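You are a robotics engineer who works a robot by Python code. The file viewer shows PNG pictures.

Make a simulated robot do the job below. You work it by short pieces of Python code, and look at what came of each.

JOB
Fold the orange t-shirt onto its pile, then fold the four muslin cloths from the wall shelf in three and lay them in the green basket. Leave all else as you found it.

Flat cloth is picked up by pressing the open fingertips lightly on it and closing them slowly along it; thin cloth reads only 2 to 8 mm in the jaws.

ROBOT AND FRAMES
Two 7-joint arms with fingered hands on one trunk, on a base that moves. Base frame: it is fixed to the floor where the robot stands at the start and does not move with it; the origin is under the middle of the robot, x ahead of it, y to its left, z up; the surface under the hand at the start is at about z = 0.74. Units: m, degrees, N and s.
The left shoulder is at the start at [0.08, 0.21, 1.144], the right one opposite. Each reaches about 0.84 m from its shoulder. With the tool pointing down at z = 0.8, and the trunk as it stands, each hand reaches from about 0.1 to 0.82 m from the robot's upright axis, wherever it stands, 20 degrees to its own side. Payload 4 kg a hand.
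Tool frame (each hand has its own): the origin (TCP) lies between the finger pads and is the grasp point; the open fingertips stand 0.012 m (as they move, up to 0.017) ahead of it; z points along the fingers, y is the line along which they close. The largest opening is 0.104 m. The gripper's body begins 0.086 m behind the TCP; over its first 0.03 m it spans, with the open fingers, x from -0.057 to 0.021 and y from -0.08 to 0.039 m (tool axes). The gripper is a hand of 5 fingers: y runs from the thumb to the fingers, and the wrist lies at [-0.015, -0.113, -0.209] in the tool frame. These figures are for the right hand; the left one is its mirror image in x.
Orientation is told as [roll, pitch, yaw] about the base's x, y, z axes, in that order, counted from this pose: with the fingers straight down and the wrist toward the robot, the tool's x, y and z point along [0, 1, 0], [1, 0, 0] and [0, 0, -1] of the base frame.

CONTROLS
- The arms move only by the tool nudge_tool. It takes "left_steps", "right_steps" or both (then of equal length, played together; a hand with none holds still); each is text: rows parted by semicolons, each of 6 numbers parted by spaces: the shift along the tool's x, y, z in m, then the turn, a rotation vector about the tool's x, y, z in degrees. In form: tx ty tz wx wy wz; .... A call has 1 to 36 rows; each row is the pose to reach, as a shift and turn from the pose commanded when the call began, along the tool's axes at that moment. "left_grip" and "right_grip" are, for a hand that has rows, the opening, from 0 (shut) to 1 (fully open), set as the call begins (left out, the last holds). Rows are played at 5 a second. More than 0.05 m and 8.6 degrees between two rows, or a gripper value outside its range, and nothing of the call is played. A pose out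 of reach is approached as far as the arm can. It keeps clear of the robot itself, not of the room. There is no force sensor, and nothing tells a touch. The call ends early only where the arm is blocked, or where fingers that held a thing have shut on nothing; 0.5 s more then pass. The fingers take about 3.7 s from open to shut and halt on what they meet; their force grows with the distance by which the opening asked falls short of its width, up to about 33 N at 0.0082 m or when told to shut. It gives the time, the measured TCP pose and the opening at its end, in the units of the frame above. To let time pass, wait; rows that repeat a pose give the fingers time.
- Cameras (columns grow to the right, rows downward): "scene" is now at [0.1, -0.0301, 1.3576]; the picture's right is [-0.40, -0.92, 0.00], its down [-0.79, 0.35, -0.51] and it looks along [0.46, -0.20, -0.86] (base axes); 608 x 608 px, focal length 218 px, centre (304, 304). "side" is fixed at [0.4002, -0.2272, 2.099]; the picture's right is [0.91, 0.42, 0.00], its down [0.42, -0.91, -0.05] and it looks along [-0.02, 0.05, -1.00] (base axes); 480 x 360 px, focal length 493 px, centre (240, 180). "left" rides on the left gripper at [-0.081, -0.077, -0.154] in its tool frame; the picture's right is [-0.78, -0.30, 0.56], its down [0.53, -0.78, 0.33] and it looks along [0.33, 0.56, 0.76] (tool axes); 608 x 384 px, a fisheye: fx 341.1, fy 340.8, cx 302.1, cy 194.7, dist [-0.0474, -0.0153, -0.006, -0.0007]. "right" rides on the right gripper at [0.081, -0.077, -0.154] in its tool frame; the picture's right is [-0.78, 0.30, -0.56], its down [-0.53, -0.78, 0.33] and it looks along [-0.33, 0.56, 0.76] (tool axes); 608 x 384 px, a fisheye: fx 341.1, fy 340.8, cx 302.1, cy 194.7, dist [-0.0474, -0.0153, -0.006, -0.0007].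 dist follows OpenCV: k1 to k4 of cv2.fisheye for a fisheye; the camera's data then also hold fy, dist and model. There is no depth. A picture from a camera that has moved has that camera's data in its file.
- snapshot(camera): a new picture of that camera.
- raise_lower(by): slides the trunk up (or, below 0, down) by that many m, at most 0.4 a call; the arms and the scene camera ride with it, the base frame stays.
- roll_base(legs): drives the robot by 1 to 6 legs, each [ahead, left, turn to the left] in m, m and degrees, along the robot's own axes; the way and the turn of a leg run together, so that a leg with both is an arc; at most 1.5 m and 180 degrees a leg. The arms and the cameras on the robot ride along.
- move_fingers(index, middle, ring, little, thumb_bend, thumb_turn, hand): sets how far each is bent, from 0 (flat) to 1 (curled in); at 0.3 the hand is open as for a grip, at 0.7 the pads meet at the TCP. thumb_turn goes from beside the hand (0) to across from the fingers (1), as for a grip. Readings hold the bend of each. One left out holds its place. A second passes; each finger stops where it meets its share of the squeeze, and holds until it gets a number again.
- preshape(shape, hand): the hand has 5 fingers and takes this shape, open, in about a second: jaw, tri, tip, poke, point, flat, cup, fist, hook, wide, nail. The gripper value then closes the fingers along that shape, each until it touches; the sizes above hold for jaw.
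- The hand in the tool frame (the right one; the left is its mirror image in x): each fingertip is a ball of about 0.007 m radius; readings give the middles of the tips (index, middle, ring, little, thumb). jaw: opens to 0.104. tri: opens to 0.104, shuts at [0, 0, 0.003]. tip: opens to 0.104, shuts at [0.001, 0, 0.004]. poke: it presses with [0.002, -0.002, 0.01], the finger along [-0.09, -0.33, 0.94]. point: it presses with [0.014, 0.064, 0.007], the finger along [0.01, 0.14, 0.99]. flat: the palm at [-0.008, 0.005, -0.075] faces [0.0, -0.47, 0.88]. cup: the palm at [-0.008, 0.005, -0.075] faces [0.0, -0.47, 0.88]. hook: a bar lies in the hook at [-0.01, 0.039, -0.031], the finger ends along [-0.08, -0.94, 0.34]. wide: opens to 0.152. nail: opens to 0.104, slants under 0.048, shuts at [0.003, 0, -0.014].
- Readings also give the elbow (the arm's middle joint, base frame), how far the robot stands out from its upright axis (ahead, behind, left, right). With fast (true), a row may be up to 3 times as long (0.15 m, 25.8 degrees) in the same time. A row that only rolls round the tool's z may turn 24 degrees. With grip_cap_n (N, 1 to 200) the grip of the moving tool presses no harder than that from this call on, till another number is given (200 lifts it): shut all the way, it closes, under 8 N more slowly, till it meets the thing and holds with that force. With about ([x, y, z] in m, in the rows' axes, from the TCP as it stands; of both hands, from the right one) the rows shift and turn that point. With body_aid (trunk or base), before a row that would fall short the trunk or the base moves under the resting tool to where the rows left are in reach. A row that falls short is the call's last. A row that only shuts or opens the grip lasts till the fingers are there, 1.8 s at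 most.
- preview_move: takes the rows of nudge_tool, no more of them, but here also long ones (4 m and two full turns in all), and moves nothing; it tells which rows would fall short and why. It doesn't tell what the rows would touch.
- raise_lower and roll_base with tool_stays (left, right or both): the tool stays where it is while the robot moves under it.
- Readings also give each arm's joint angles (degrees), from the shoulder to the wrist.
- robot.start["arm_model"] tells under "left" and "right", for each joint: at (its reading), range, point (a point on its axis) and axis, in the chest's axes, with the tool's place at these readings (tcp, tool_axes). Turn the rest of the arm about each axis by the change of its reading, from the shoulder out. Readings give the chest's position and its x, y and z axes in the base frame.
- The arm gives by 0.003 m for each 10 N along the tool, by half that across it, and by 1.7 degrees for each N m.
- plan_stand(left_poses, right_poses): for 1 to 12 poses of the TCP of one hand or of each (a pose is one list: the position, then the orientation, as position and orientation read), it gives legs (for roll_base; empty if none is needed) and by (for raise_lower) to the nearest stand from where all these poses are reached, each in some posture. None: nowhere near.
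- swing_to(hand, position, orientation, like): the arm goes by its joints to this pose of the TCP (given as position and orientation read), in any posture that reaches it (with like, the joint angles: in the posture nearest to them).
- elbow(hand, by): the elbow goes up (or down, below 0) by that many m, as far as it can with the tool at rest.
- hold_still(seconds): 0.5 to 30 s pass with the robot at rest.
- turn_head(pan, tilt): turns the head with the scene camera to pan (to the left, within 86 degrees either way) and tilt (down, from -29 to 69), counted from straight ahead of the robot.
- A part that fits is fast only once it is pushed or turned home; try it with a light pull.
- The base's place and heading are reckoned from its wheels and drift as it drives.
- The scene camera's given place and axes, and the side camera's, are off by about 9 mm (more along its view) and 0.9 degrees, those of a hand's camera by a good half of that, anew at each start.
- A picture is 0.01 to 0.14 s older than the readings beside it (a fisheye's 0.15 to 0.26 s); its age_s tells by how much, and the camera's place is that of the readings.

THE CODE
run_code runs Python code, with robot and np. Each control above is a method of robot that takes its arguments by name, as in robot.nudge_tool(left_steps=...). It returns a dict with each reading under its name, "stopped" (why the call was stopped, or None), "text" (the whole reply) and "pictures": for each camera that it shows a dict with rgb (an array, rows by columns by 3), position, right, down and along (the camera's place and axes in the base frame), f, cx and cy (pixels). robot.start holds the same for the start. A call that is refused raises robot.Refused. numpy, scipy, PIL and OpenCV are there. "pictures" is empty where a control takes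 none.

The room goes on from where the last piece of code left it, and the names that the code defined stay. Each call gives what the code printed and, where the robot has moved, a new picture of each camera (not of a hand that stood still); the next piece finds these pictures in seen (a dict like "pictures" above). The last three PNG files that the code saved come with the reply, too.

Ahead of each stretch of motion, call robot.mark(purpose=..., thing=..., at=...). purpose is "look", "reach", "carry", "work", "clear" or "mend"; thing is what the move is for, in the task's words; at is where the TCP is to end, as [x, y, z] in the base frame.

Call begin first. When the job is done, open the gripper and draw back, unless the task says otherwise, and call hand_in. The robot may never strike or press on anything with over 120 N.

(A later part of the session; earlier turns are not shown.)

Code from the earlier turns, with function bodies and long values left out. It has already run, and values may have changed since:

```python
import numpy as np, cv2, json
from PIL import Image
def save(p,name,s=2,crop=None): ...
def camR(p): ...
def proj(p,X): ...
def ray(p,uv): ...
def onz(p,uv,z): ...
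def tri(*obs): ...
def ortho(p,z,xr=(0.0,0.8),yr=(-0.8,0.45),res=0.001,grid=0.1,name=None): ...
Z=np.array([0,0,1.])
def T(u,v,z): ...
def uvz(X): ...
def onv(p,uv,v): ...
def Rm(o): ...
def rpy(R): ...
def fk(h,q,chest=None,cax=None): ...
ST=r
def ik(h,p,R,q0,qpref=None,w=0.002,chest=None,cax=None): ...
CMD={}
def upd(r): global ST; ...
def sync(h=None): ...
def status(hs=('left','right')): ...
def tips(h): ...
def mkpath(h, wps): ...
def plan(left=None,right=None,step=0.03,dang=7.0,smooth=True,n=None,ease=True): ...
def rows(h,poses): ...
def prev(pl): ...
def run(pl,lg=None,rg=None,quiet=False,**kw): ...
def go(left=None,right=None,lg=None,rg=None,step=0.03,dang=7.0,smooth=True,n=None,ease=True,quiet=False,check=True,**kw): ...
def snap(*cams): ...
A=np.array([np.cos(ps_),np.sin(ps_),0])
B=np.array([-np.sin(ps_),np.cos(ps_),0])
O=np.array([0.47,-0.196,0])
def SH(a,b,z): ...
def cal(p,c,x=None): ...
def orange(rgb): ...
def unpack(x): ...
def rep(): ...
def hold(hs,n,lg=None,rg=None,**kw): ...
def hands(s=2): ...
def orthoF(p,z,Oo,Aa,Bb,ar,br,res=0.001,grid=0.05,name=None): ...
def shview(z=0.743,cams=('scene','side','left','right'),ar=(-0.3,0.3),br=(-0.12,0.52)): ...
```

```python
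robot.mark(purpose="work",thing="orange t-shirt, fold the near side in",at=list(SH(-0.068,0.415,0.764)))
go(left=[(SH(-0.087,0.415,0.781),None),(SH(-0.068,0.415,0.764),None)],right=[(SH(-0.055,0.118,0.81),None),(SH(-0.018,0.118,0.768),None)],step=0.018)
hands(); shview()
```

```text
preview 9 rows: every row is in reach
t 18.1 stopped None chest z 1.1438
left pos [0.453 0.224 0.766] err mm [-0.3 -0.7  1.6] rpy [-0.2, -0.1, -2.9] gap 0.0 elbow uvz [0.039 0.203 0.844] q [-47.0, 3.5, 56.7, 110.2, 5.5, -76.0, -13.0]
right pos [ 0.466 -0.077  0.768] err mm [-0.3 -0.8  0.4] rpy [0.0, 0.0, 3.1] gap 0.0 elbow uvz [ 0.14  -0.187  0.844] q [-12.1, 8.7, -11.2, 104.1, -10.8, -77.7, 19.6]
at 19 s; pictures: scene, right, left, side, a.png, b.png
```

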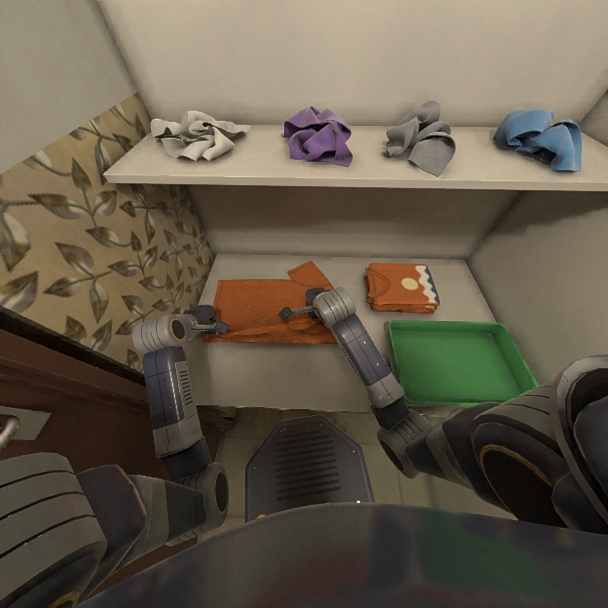

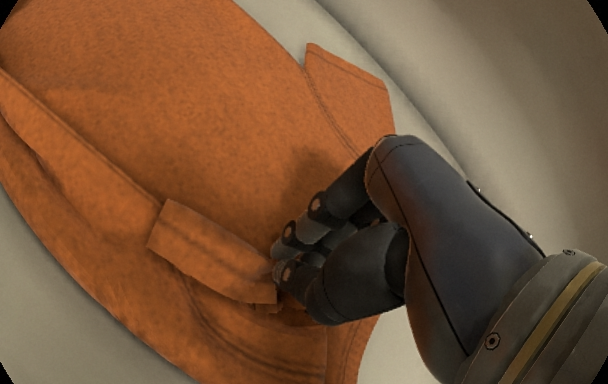

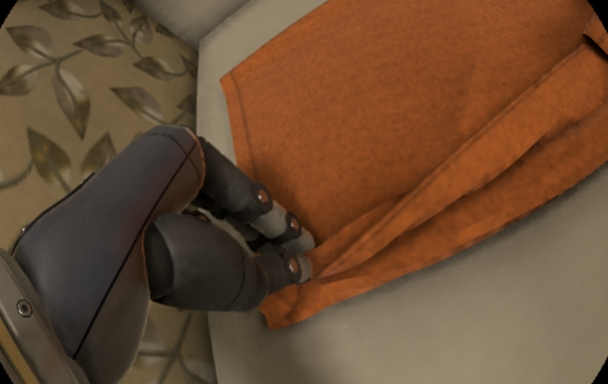

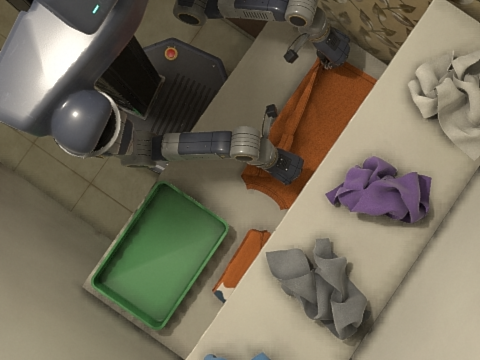

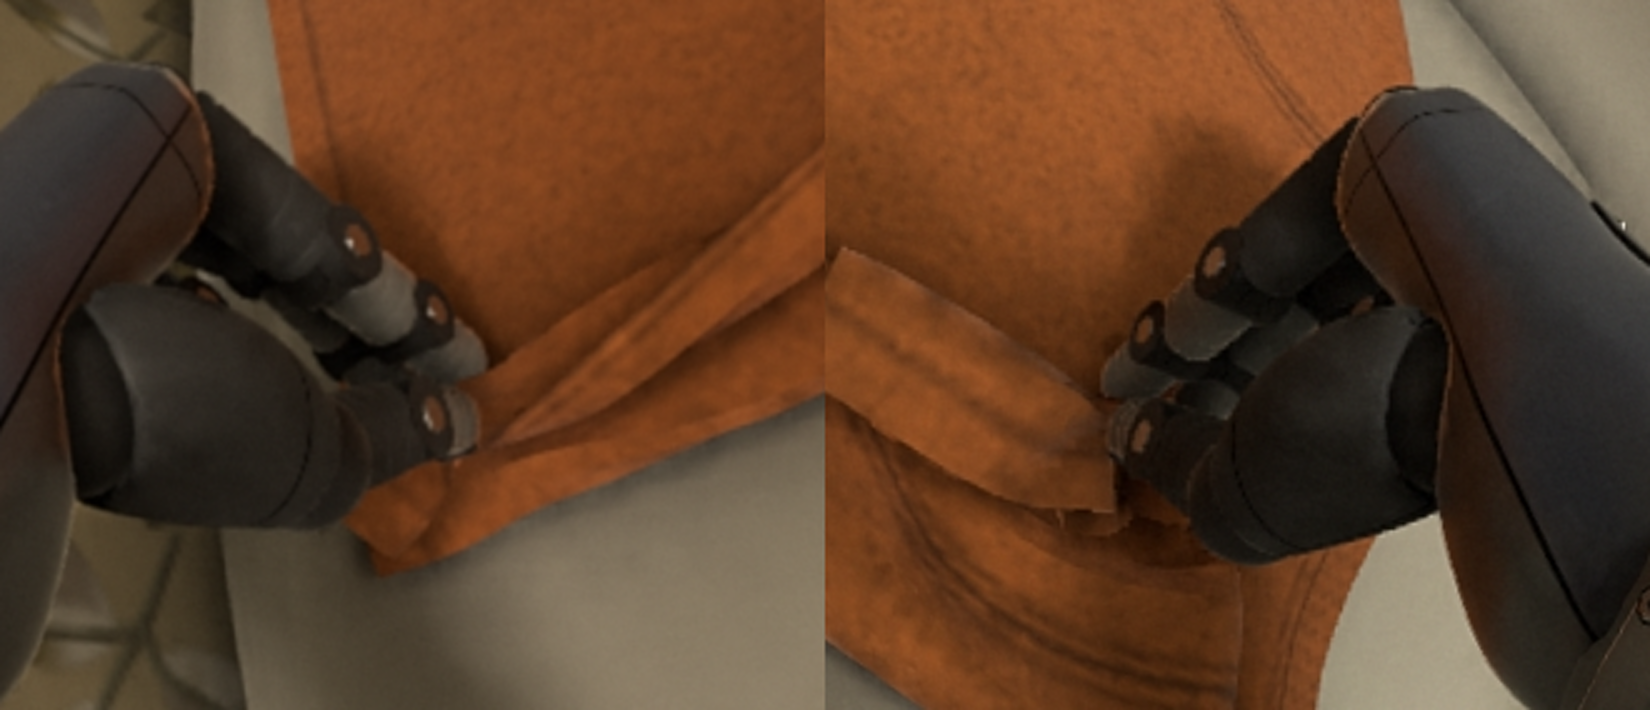

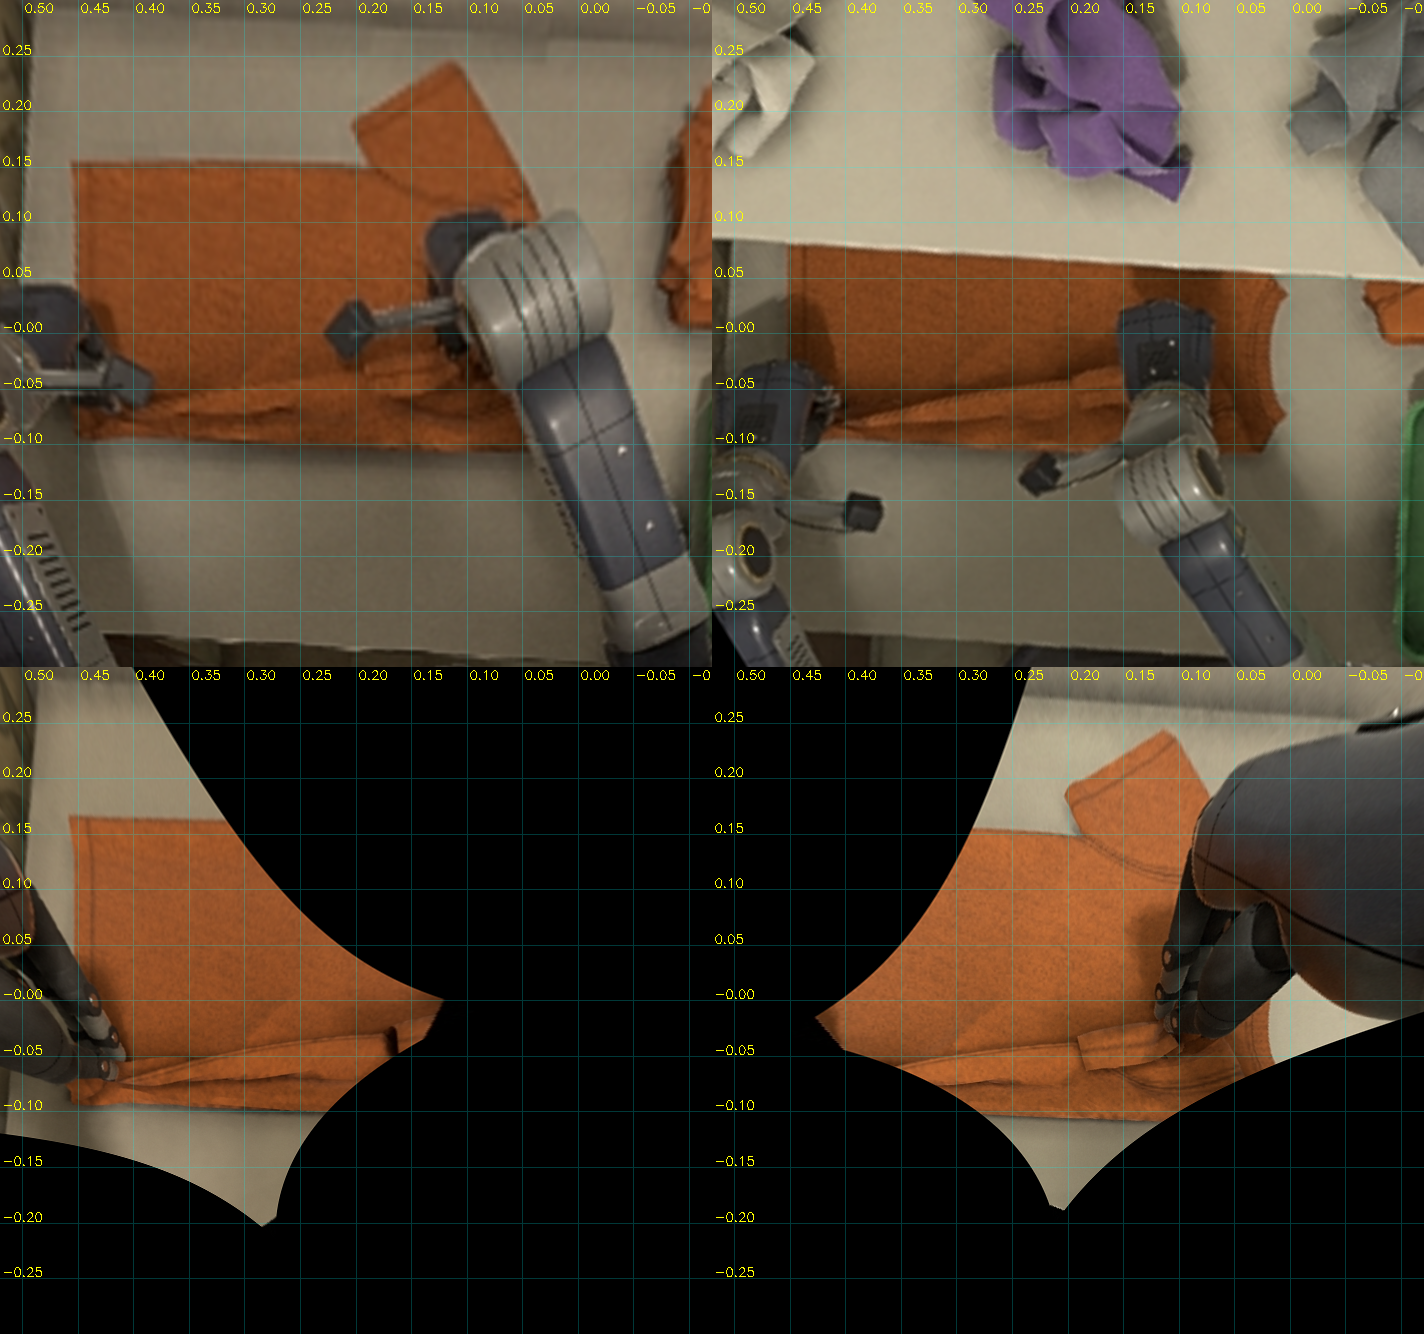

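```python
robot.mark(purpose="clear",thing="orange t-shirt, near flap",at=list(SH(-0.068,0.415,0.764)))
hold(('left','right'),1,0.40,0.45); print(ST['time_s'],ST['left_finger_gap'],ST['right_finger_gap'])
hands(); shview()
```

```text
20.0 0.0418 0.0466
at 20 s; pictures: scene, right, left, side, a.png, b.png
```

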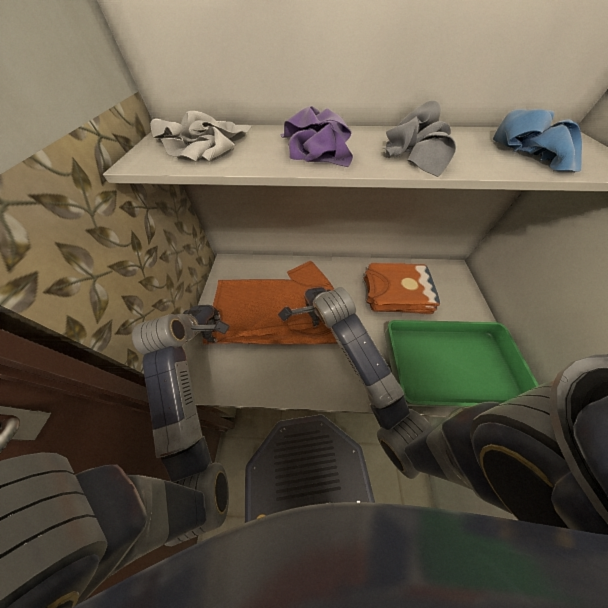

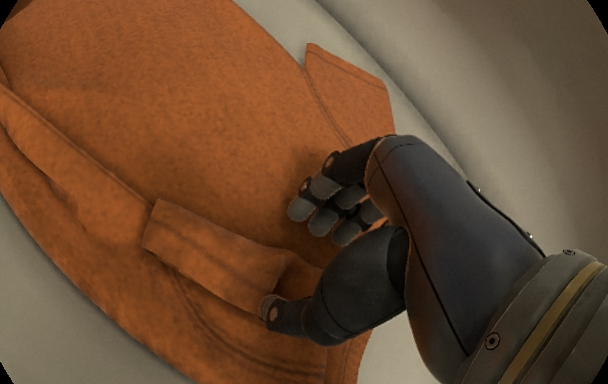

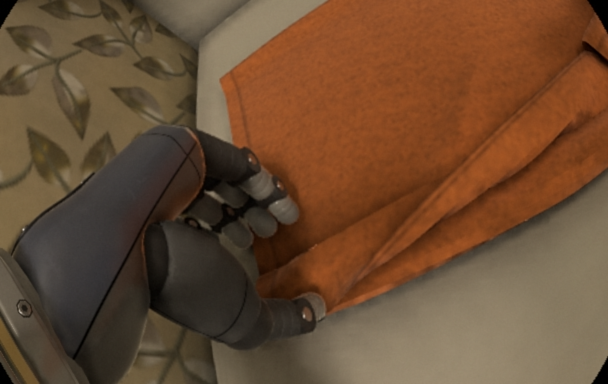

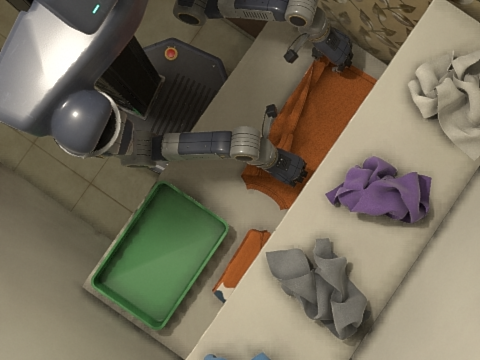

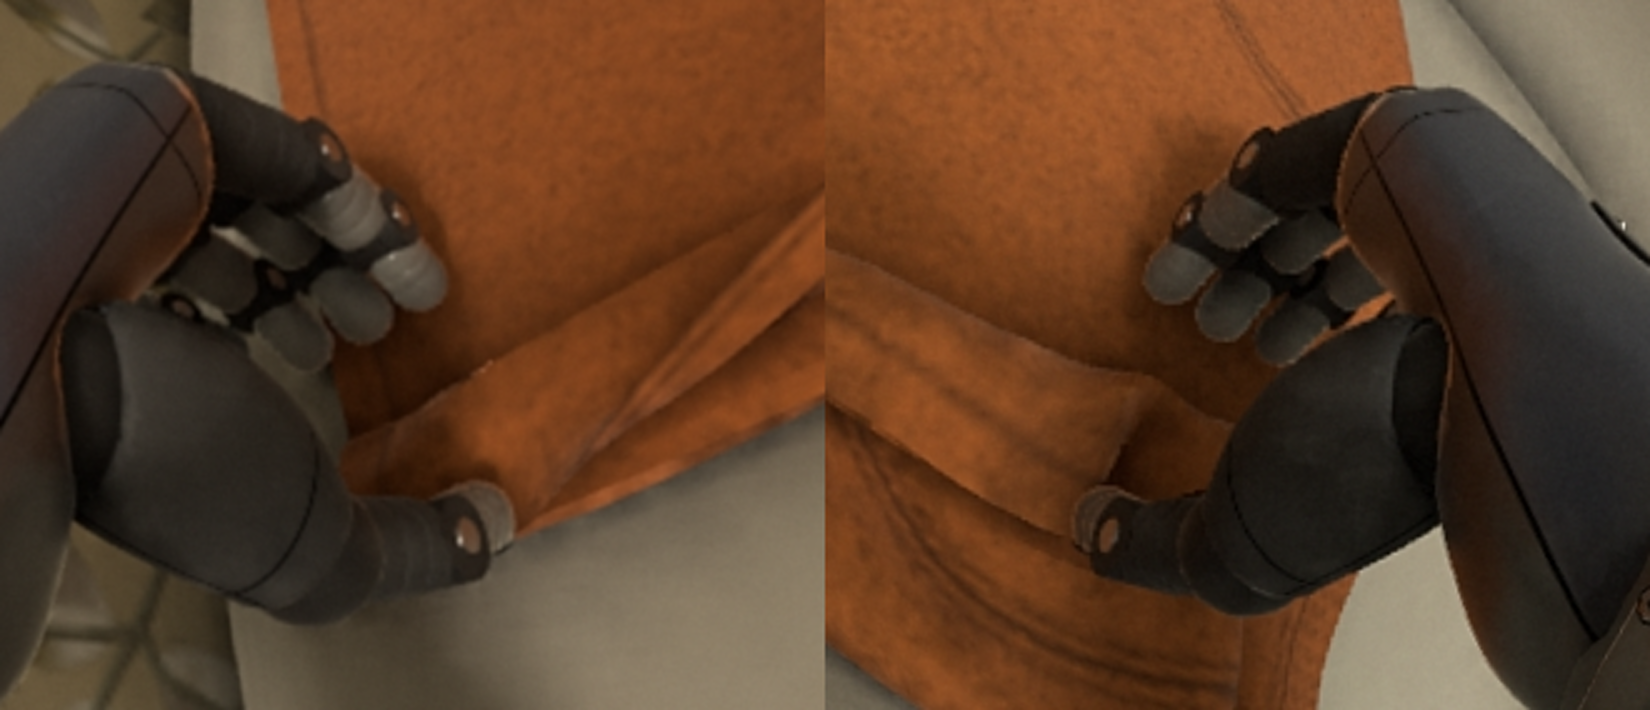

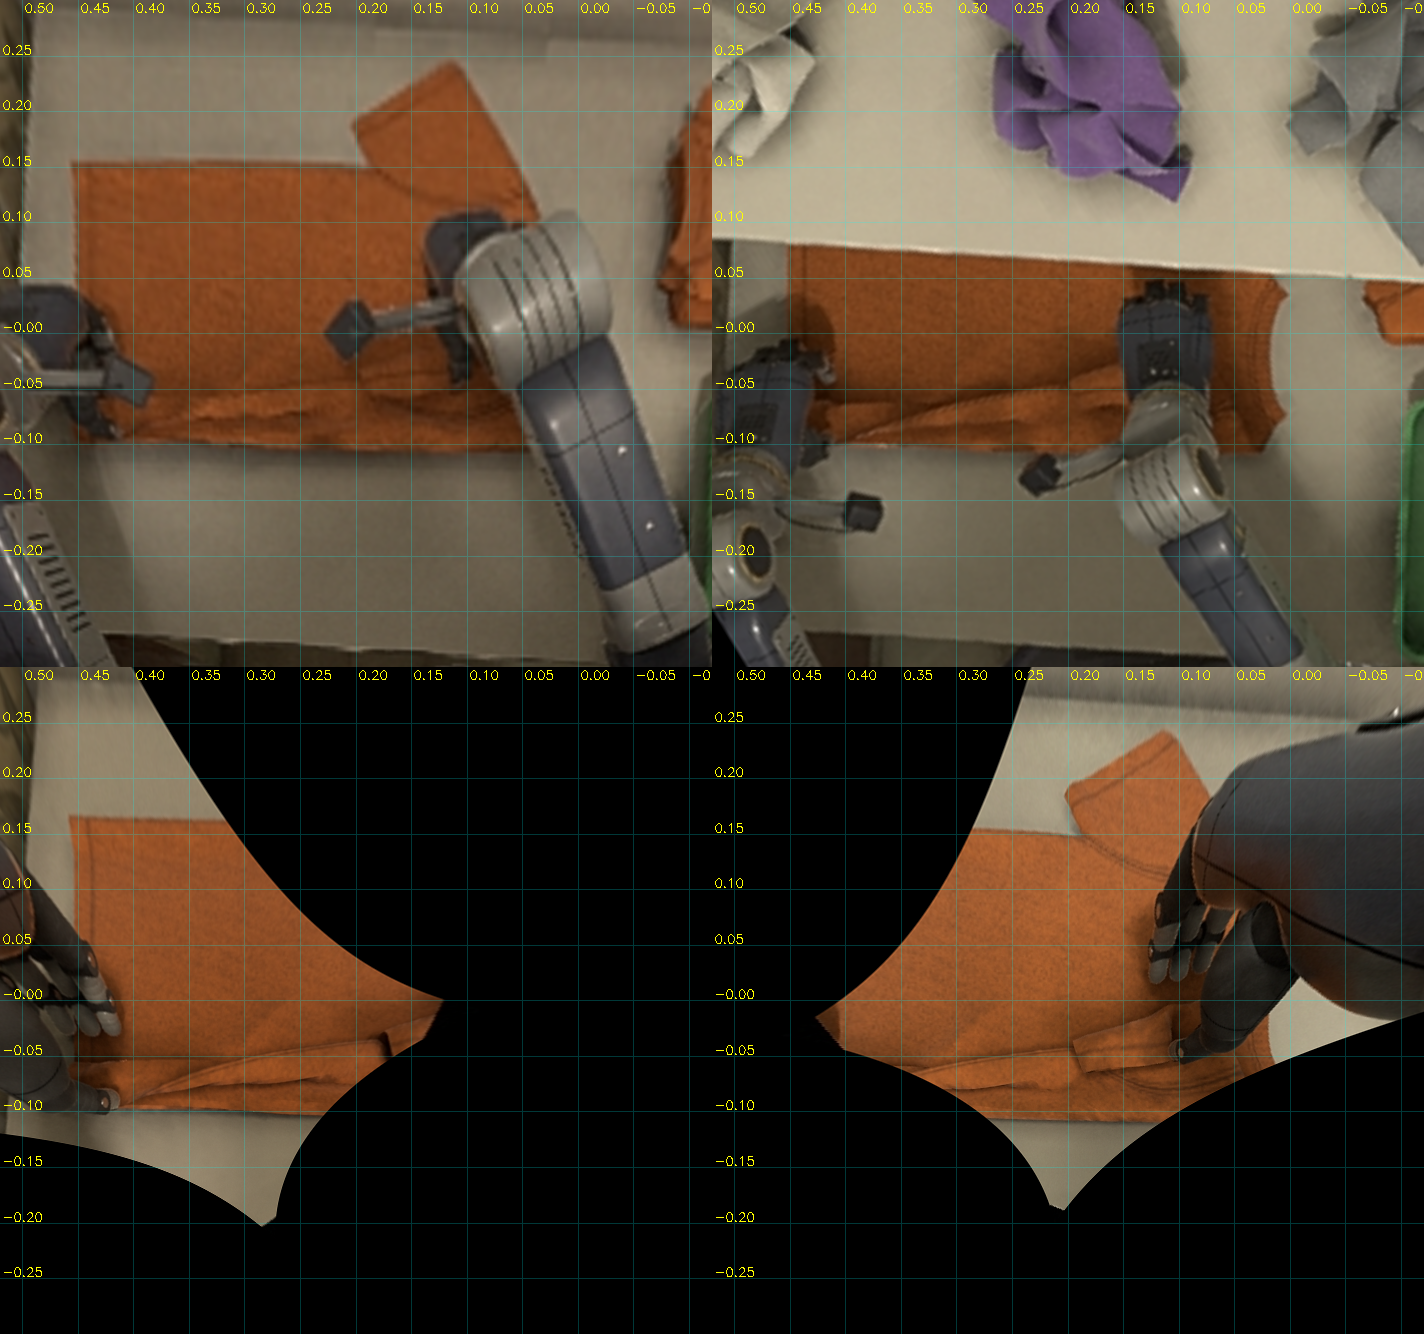

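```python
def tcp_for(h,tip_pos,o,finger=4):
    R=Rm(o); return np.array(tip_pos)-R@np.array(ST[h+'_fingertips'][finger])
def ab(X): X=np.asarray(X); return np.stack([(X-O)@A,(X-O)@B,X[...,2]],-1)
print(ab(tips('left')[4]),ab(tips('right')[4]))
oL=(0,-14,-3); oR=(0,-14,3)
robot.mark(purpose="work",thing="orange t-shirt, smooth the near flap",at=list(SH(-0.03,0.415,0.765)))
go(left=[(tcp_for('left',SH(-0.096,0.415,0.7555),oL),oL),(tcp_for('left',SH(-0.06,0.415,0.7545),oL),oL)],
   right=[(tcp_for('right',SH(-0.049,0.122,0.7555),oR),oR),(tcp_for('right',SH(-0.013,0.122,0.7545),oR),oR)],step=0.01,smooth=False)
print(ab(tips('left')[4]),ab(tips('right')[4]))
hands(); shview()
```

```text
[-0.098  0.412  0.761] [-0.05   0.112  0.766]
preview 7 rows: every row is in reach
t 21.8 stopped None chest z 1.1438
left pos [0.488 0.22  0.767] err mm [-0.  -1.2  1.6] rpy [-0.3, -13.9, -2.9] gap 0.0419 elbow uvz [0.003 0.235 0.846] q [-52.8, -5.4, 57.1, 108.0, 10.5, -54.3, -7.0]
right pos [ 0.502 -0.072  0.766] err mm [-0.3 -0.6  0.8] rpy [-0.1, -13.7, 3.1] gap 0.0472 elbow uvz [ 0.118 -0.196  0.843] q [-12.4, 4.2, -11.8, 101.4, -18.6, -58.3, 24.3]
[-0.06   0.414  0.756] [-0.013  0.121  0.756]
at 22 s; pictures: scene, right, left, side, a.png, b.png
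```

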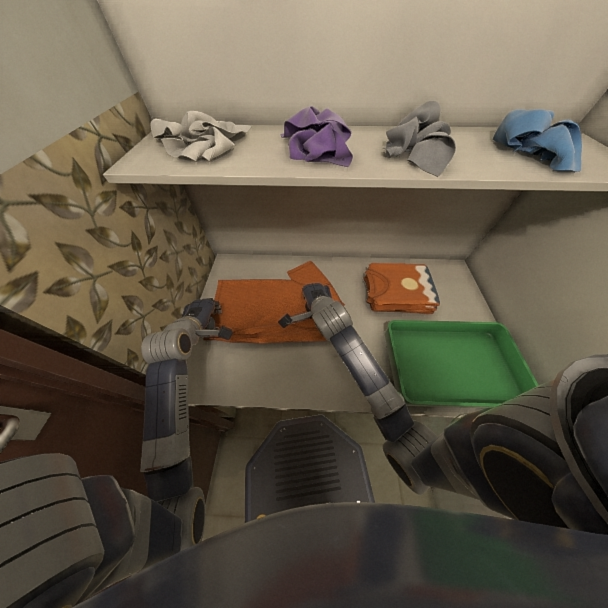

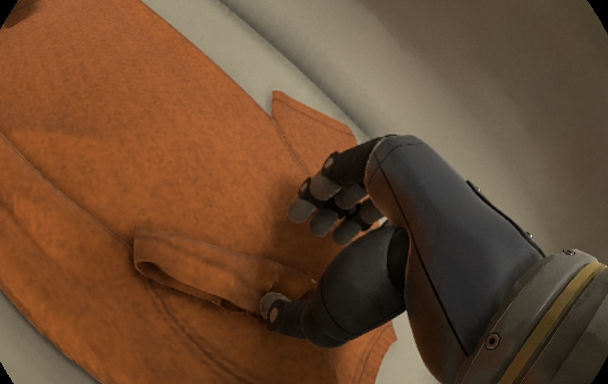

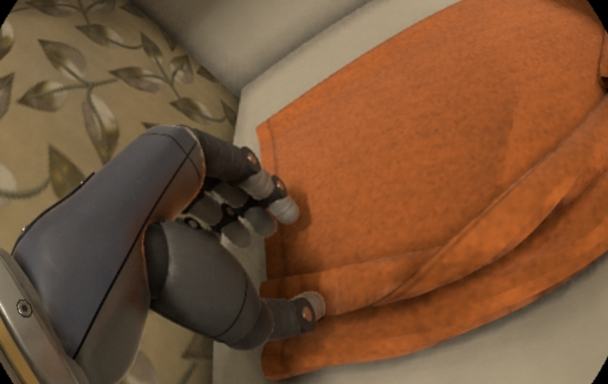

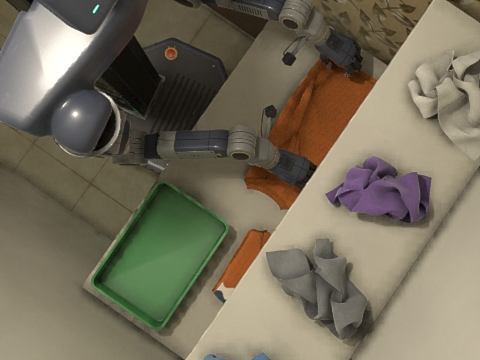

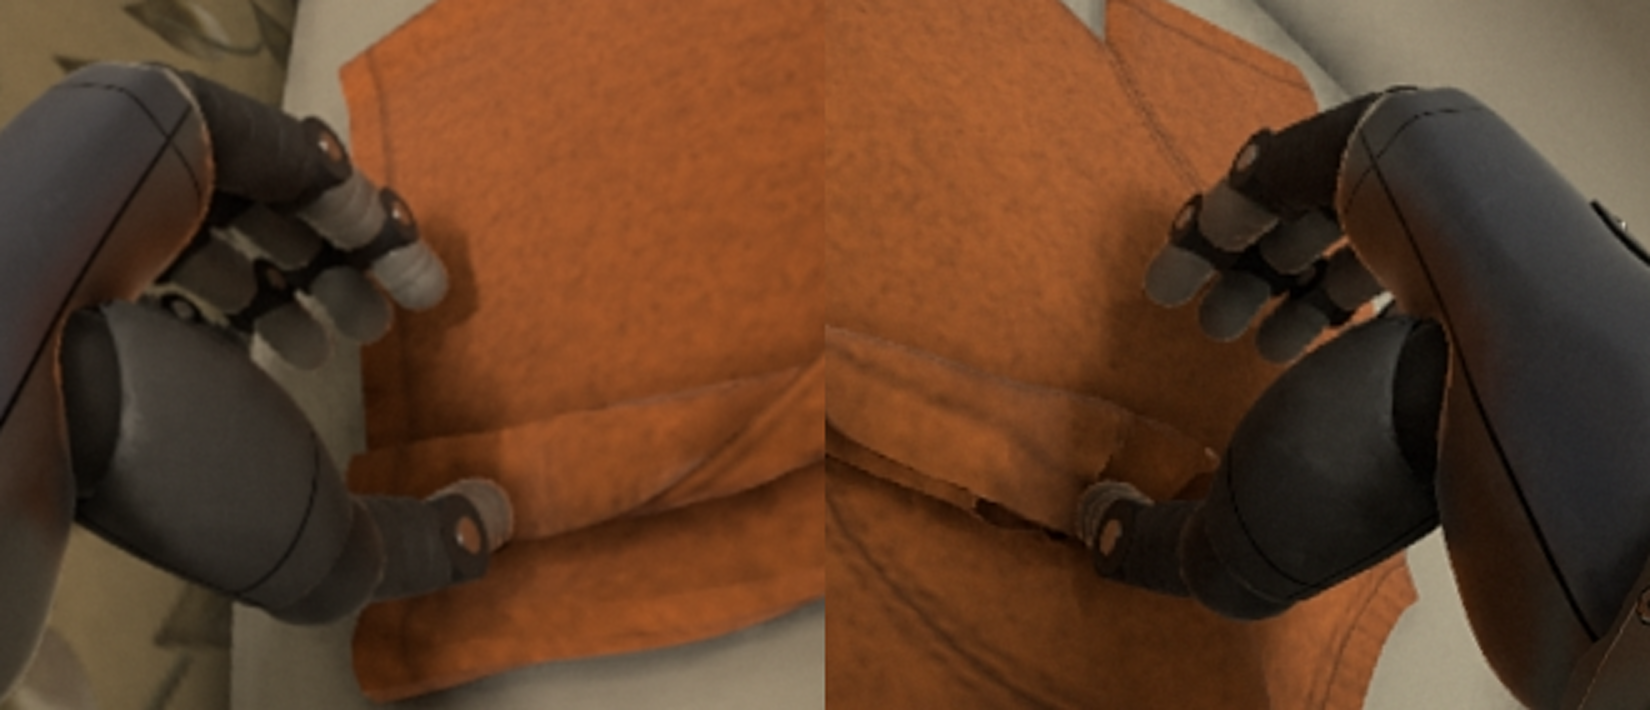

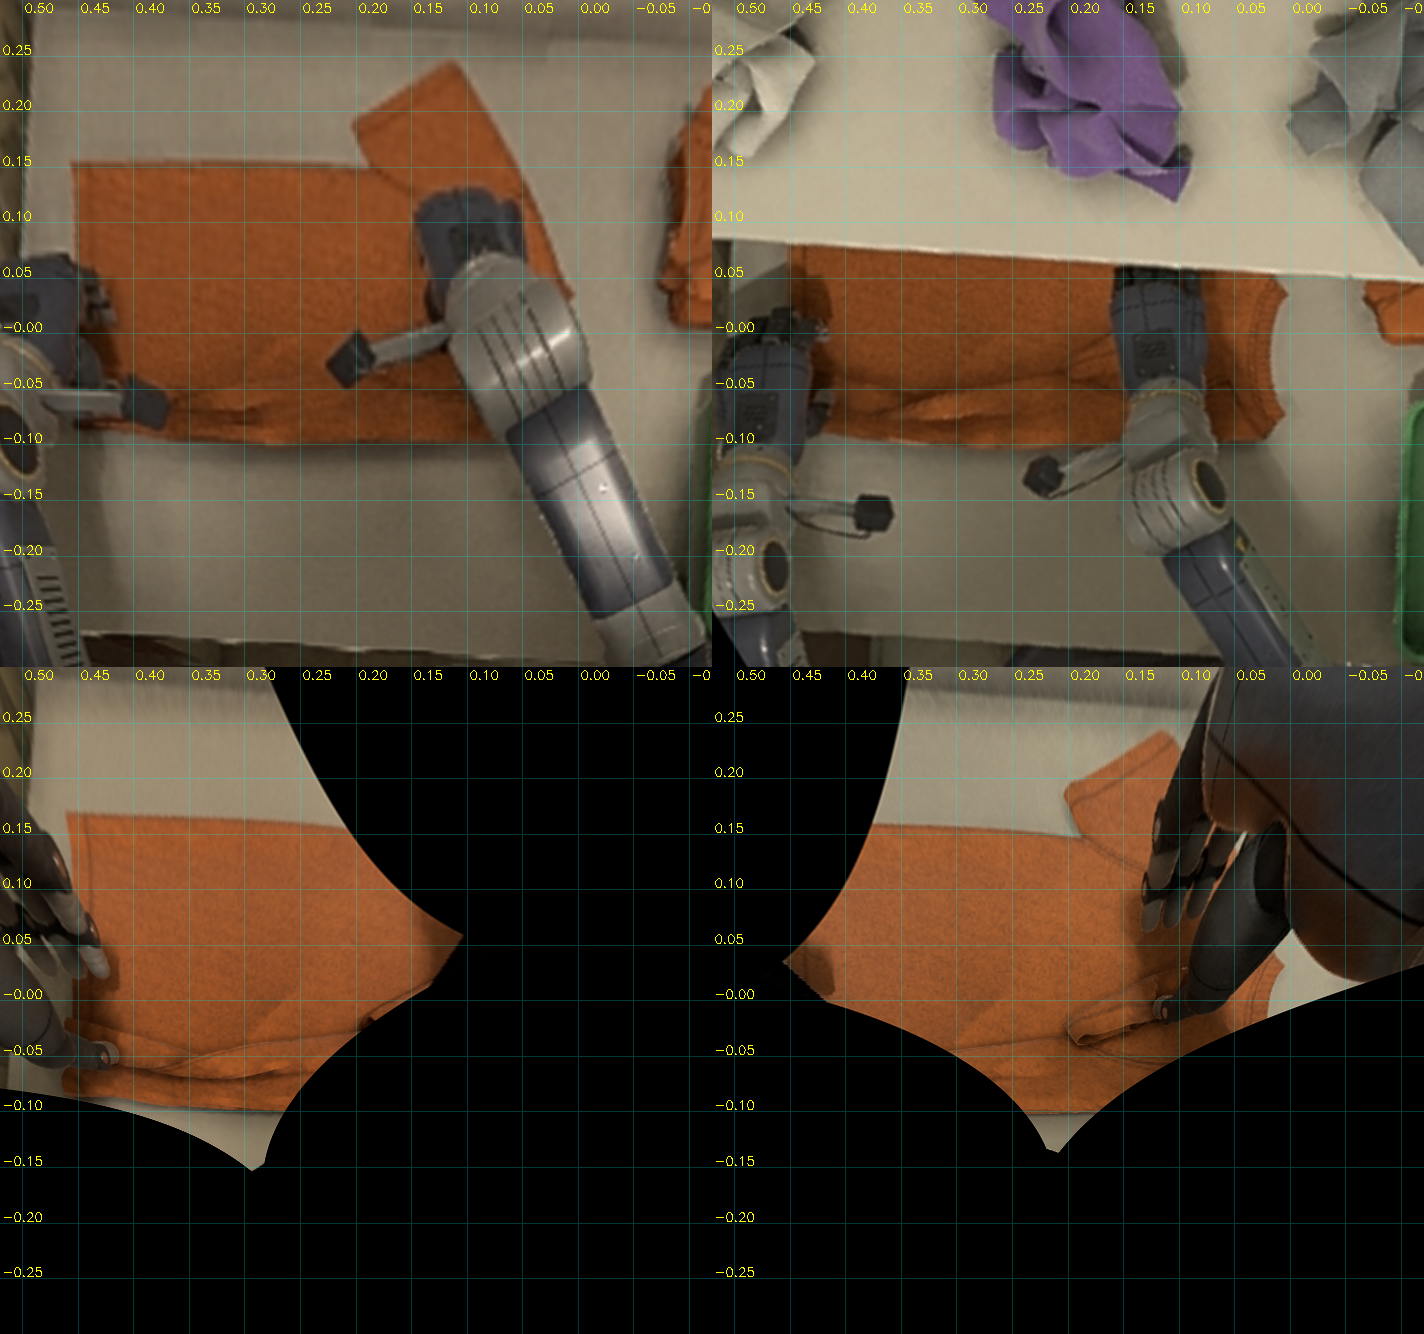

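```python
robot.mark(purpose="reach",thing="orange t-shirt, far edge",at=list(SH(0.148,0.415,0.775)))
l=ab(CMD['left'][0]); r_=ab(CMD['right'][0])
go(left=[(SH(l[0]-0.002,l[1],0.795),None),(SH(0.08,0.415,0.805),(0,-4,-3)),(SH(0.146,0.415,0.775),(0,0,-3))],
   right=[(SH(r_[0]-0.002,r_[1],0.795),None),(SH(0.11,0.13,0.805),(0,-4,0)),(SH(0.181,0.135,0.775),(0,0,-2))],lg=0.25,rg=0.34,step=0.03)
print(ab(tips('left')),ab(tips('right')))
hands(); shview()
```

```text
preview 9 rows: every row is in reach
t 24.5 stopped None chest z 1.1432
left pos [0.665 0.197 0.778] err mm [-0.9 -1.5  2.9] rpy [-0.3, -0.2, -2.8] gap 0.0238 elbow uvz [0.251 0.153 0.936] q [-23.6, 48.8, 49.9, 62.1, -20.3, -62.6, -24.9]
right pos [ 0.665 -0.084  0.776] err mm [-0.8 -0.2  1.2] rpy [0.2, -0.2, -2.0] gap 0.0333 elbow uvz [ 0.295 -0.131  0.911] q [-10.2, 43.3, -6.9, 57.7, -7.0, -65.2, 19.7]
[[0.165 0.409 0.774]
 [0.164 0.426 0.774]
 [0.164 0.442 0.777]
 [0.165 0.458 0.789]
 [0.125 0.411 0.775]] [[0.205 0.143 0.773]
 [0.207 0.126 0.772]
 [0.208 0.11  0.776]
 [0.21  0.094 0.789]
 [0.156 0.133 0.774]]
at 24 s; pictures: scene, right, left, side, a.png, b.png
```

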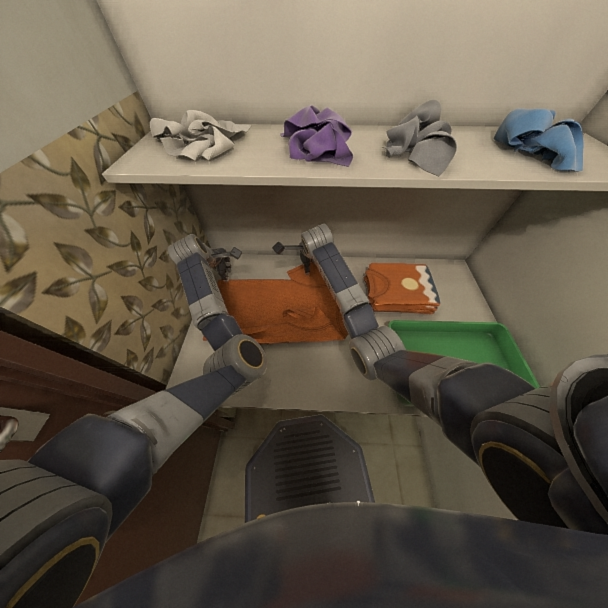

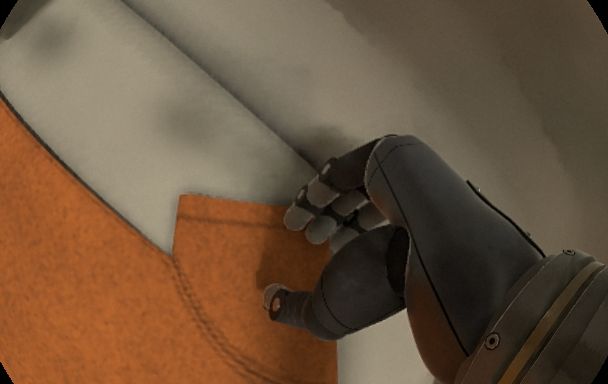

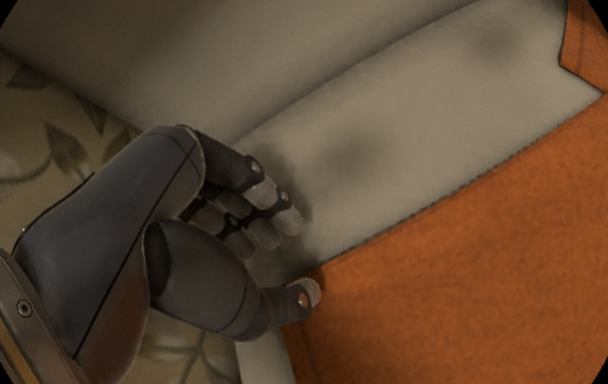

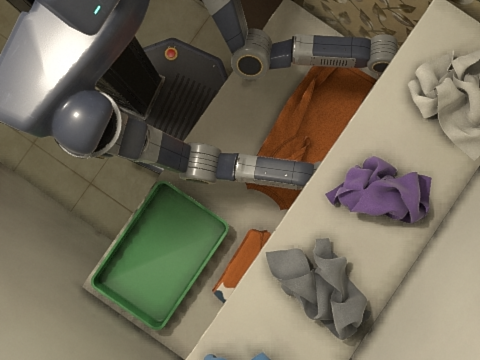

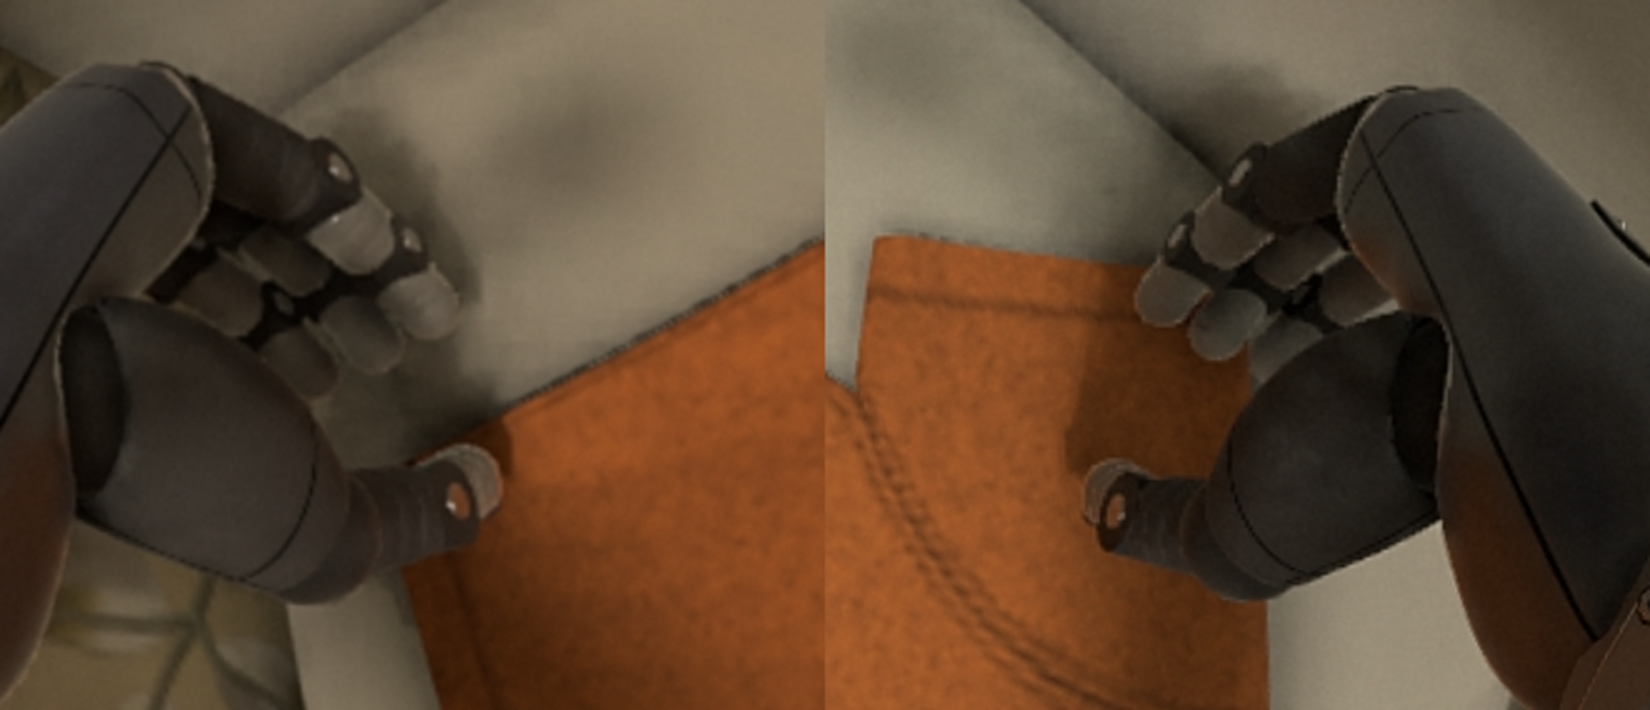

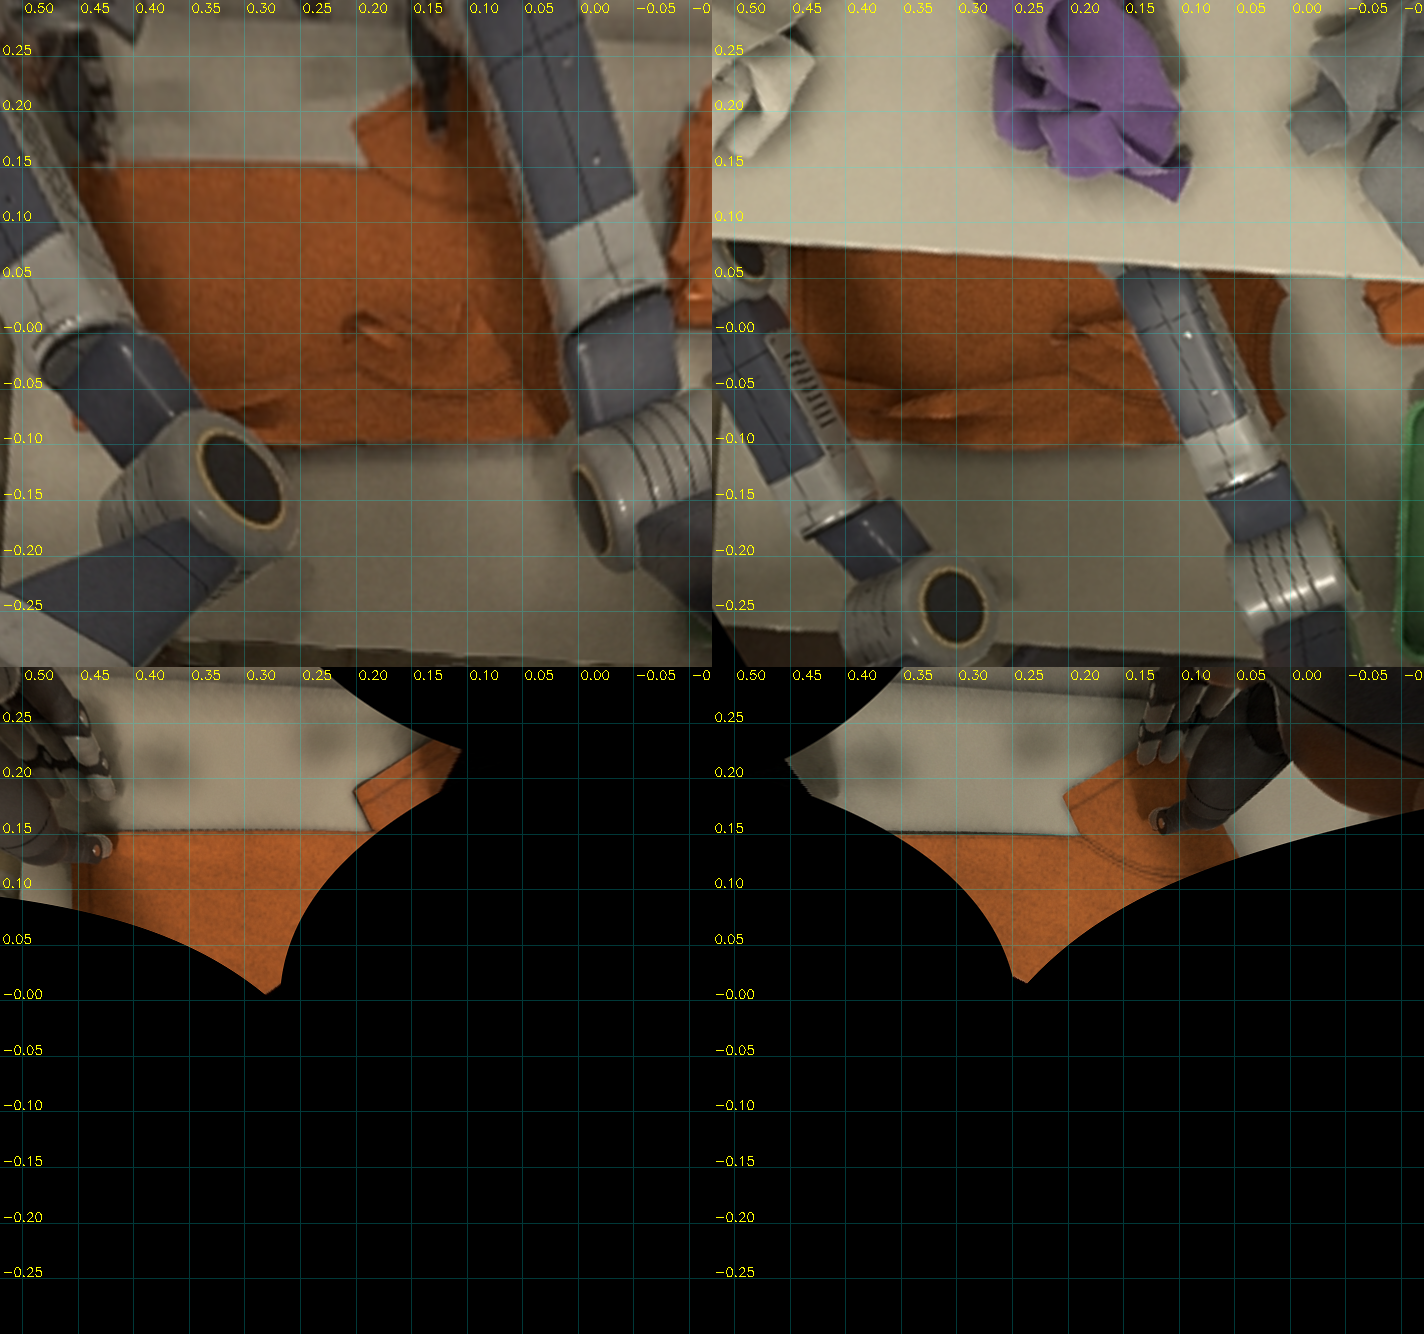

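```python
def zerr(h): return ST[h+'_position'][2]-CMD[h][0][2]
def press(targets,zc=0.7528,extra=0.0018,step=0.012):
    kw={}
    for h,p in targets.items():
        p=np.array(CMD[h][0] if p is None else p,float); p[2]=(zc[h] if isinstance(zc,dict) else zc)-zerr(h)-extra; kw[h]=[(p,None)]
    return go(**kw,step=step,quiet=True,check=False)
robot.mark(purpose="work",thing="orange t-shirt, pinch the far edge",at=list(SH(0.145,0.418,0.752)))
press({'left':SH(0.145,0.418,0),'right':SH(0.183,0.135,0)}); rep()
hold(('left','right'),1,0,0); rep()
hands()
```

```text
left cmd z 0.7481 z 0.7525 rpy [-0.2, -0.3, -2.8] tipz tool [  3.8   3.8   1.2 -11.6   3.2] tip y [ 19.7  20.   20.9  22.6 -20.5] bottom [0.7418, 0.7418, 0.7443, 0.7571, 0.7422] gap 0.0241
   right cmd z 0.7498 z 0.7537 rpy [0.2, -0.4, -1.9] tipz tool [  4.    4.    0.  -12.7   3.2] tip y [ 24.1  24.1  25.3  26.6 -25.7] bottom [0.7429, 0.7428, 0.7468, 0.7594, 0.7433] gap 0.0337
   left cmd z 0.7481 z 0.7518 rpy [-0.2, -0.3, -2.8] tipz tool [  2.8   3.5   1.8 -12.4   0. ] tip y [-1.  -0.7  0.7  2.4 -1.6] bottom [0.742, 0.7413, 0.7429, 0.7571, 0.7448] gap 0.0
   right cmd z 0.7498 z 0.7532 rpy [0.3, -0.4, -1.9] tipz tool [  3.7   2.6   0.1 -12.    2.5] tip y [ 1.6  0.7 -1.5  1.2 -8.3] bottom [0.7425, 0.7435, 0.7459, 0.758, 0.7436] gap 0.0
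at 28 s; pictures: scene, right, left, side, a.png
```

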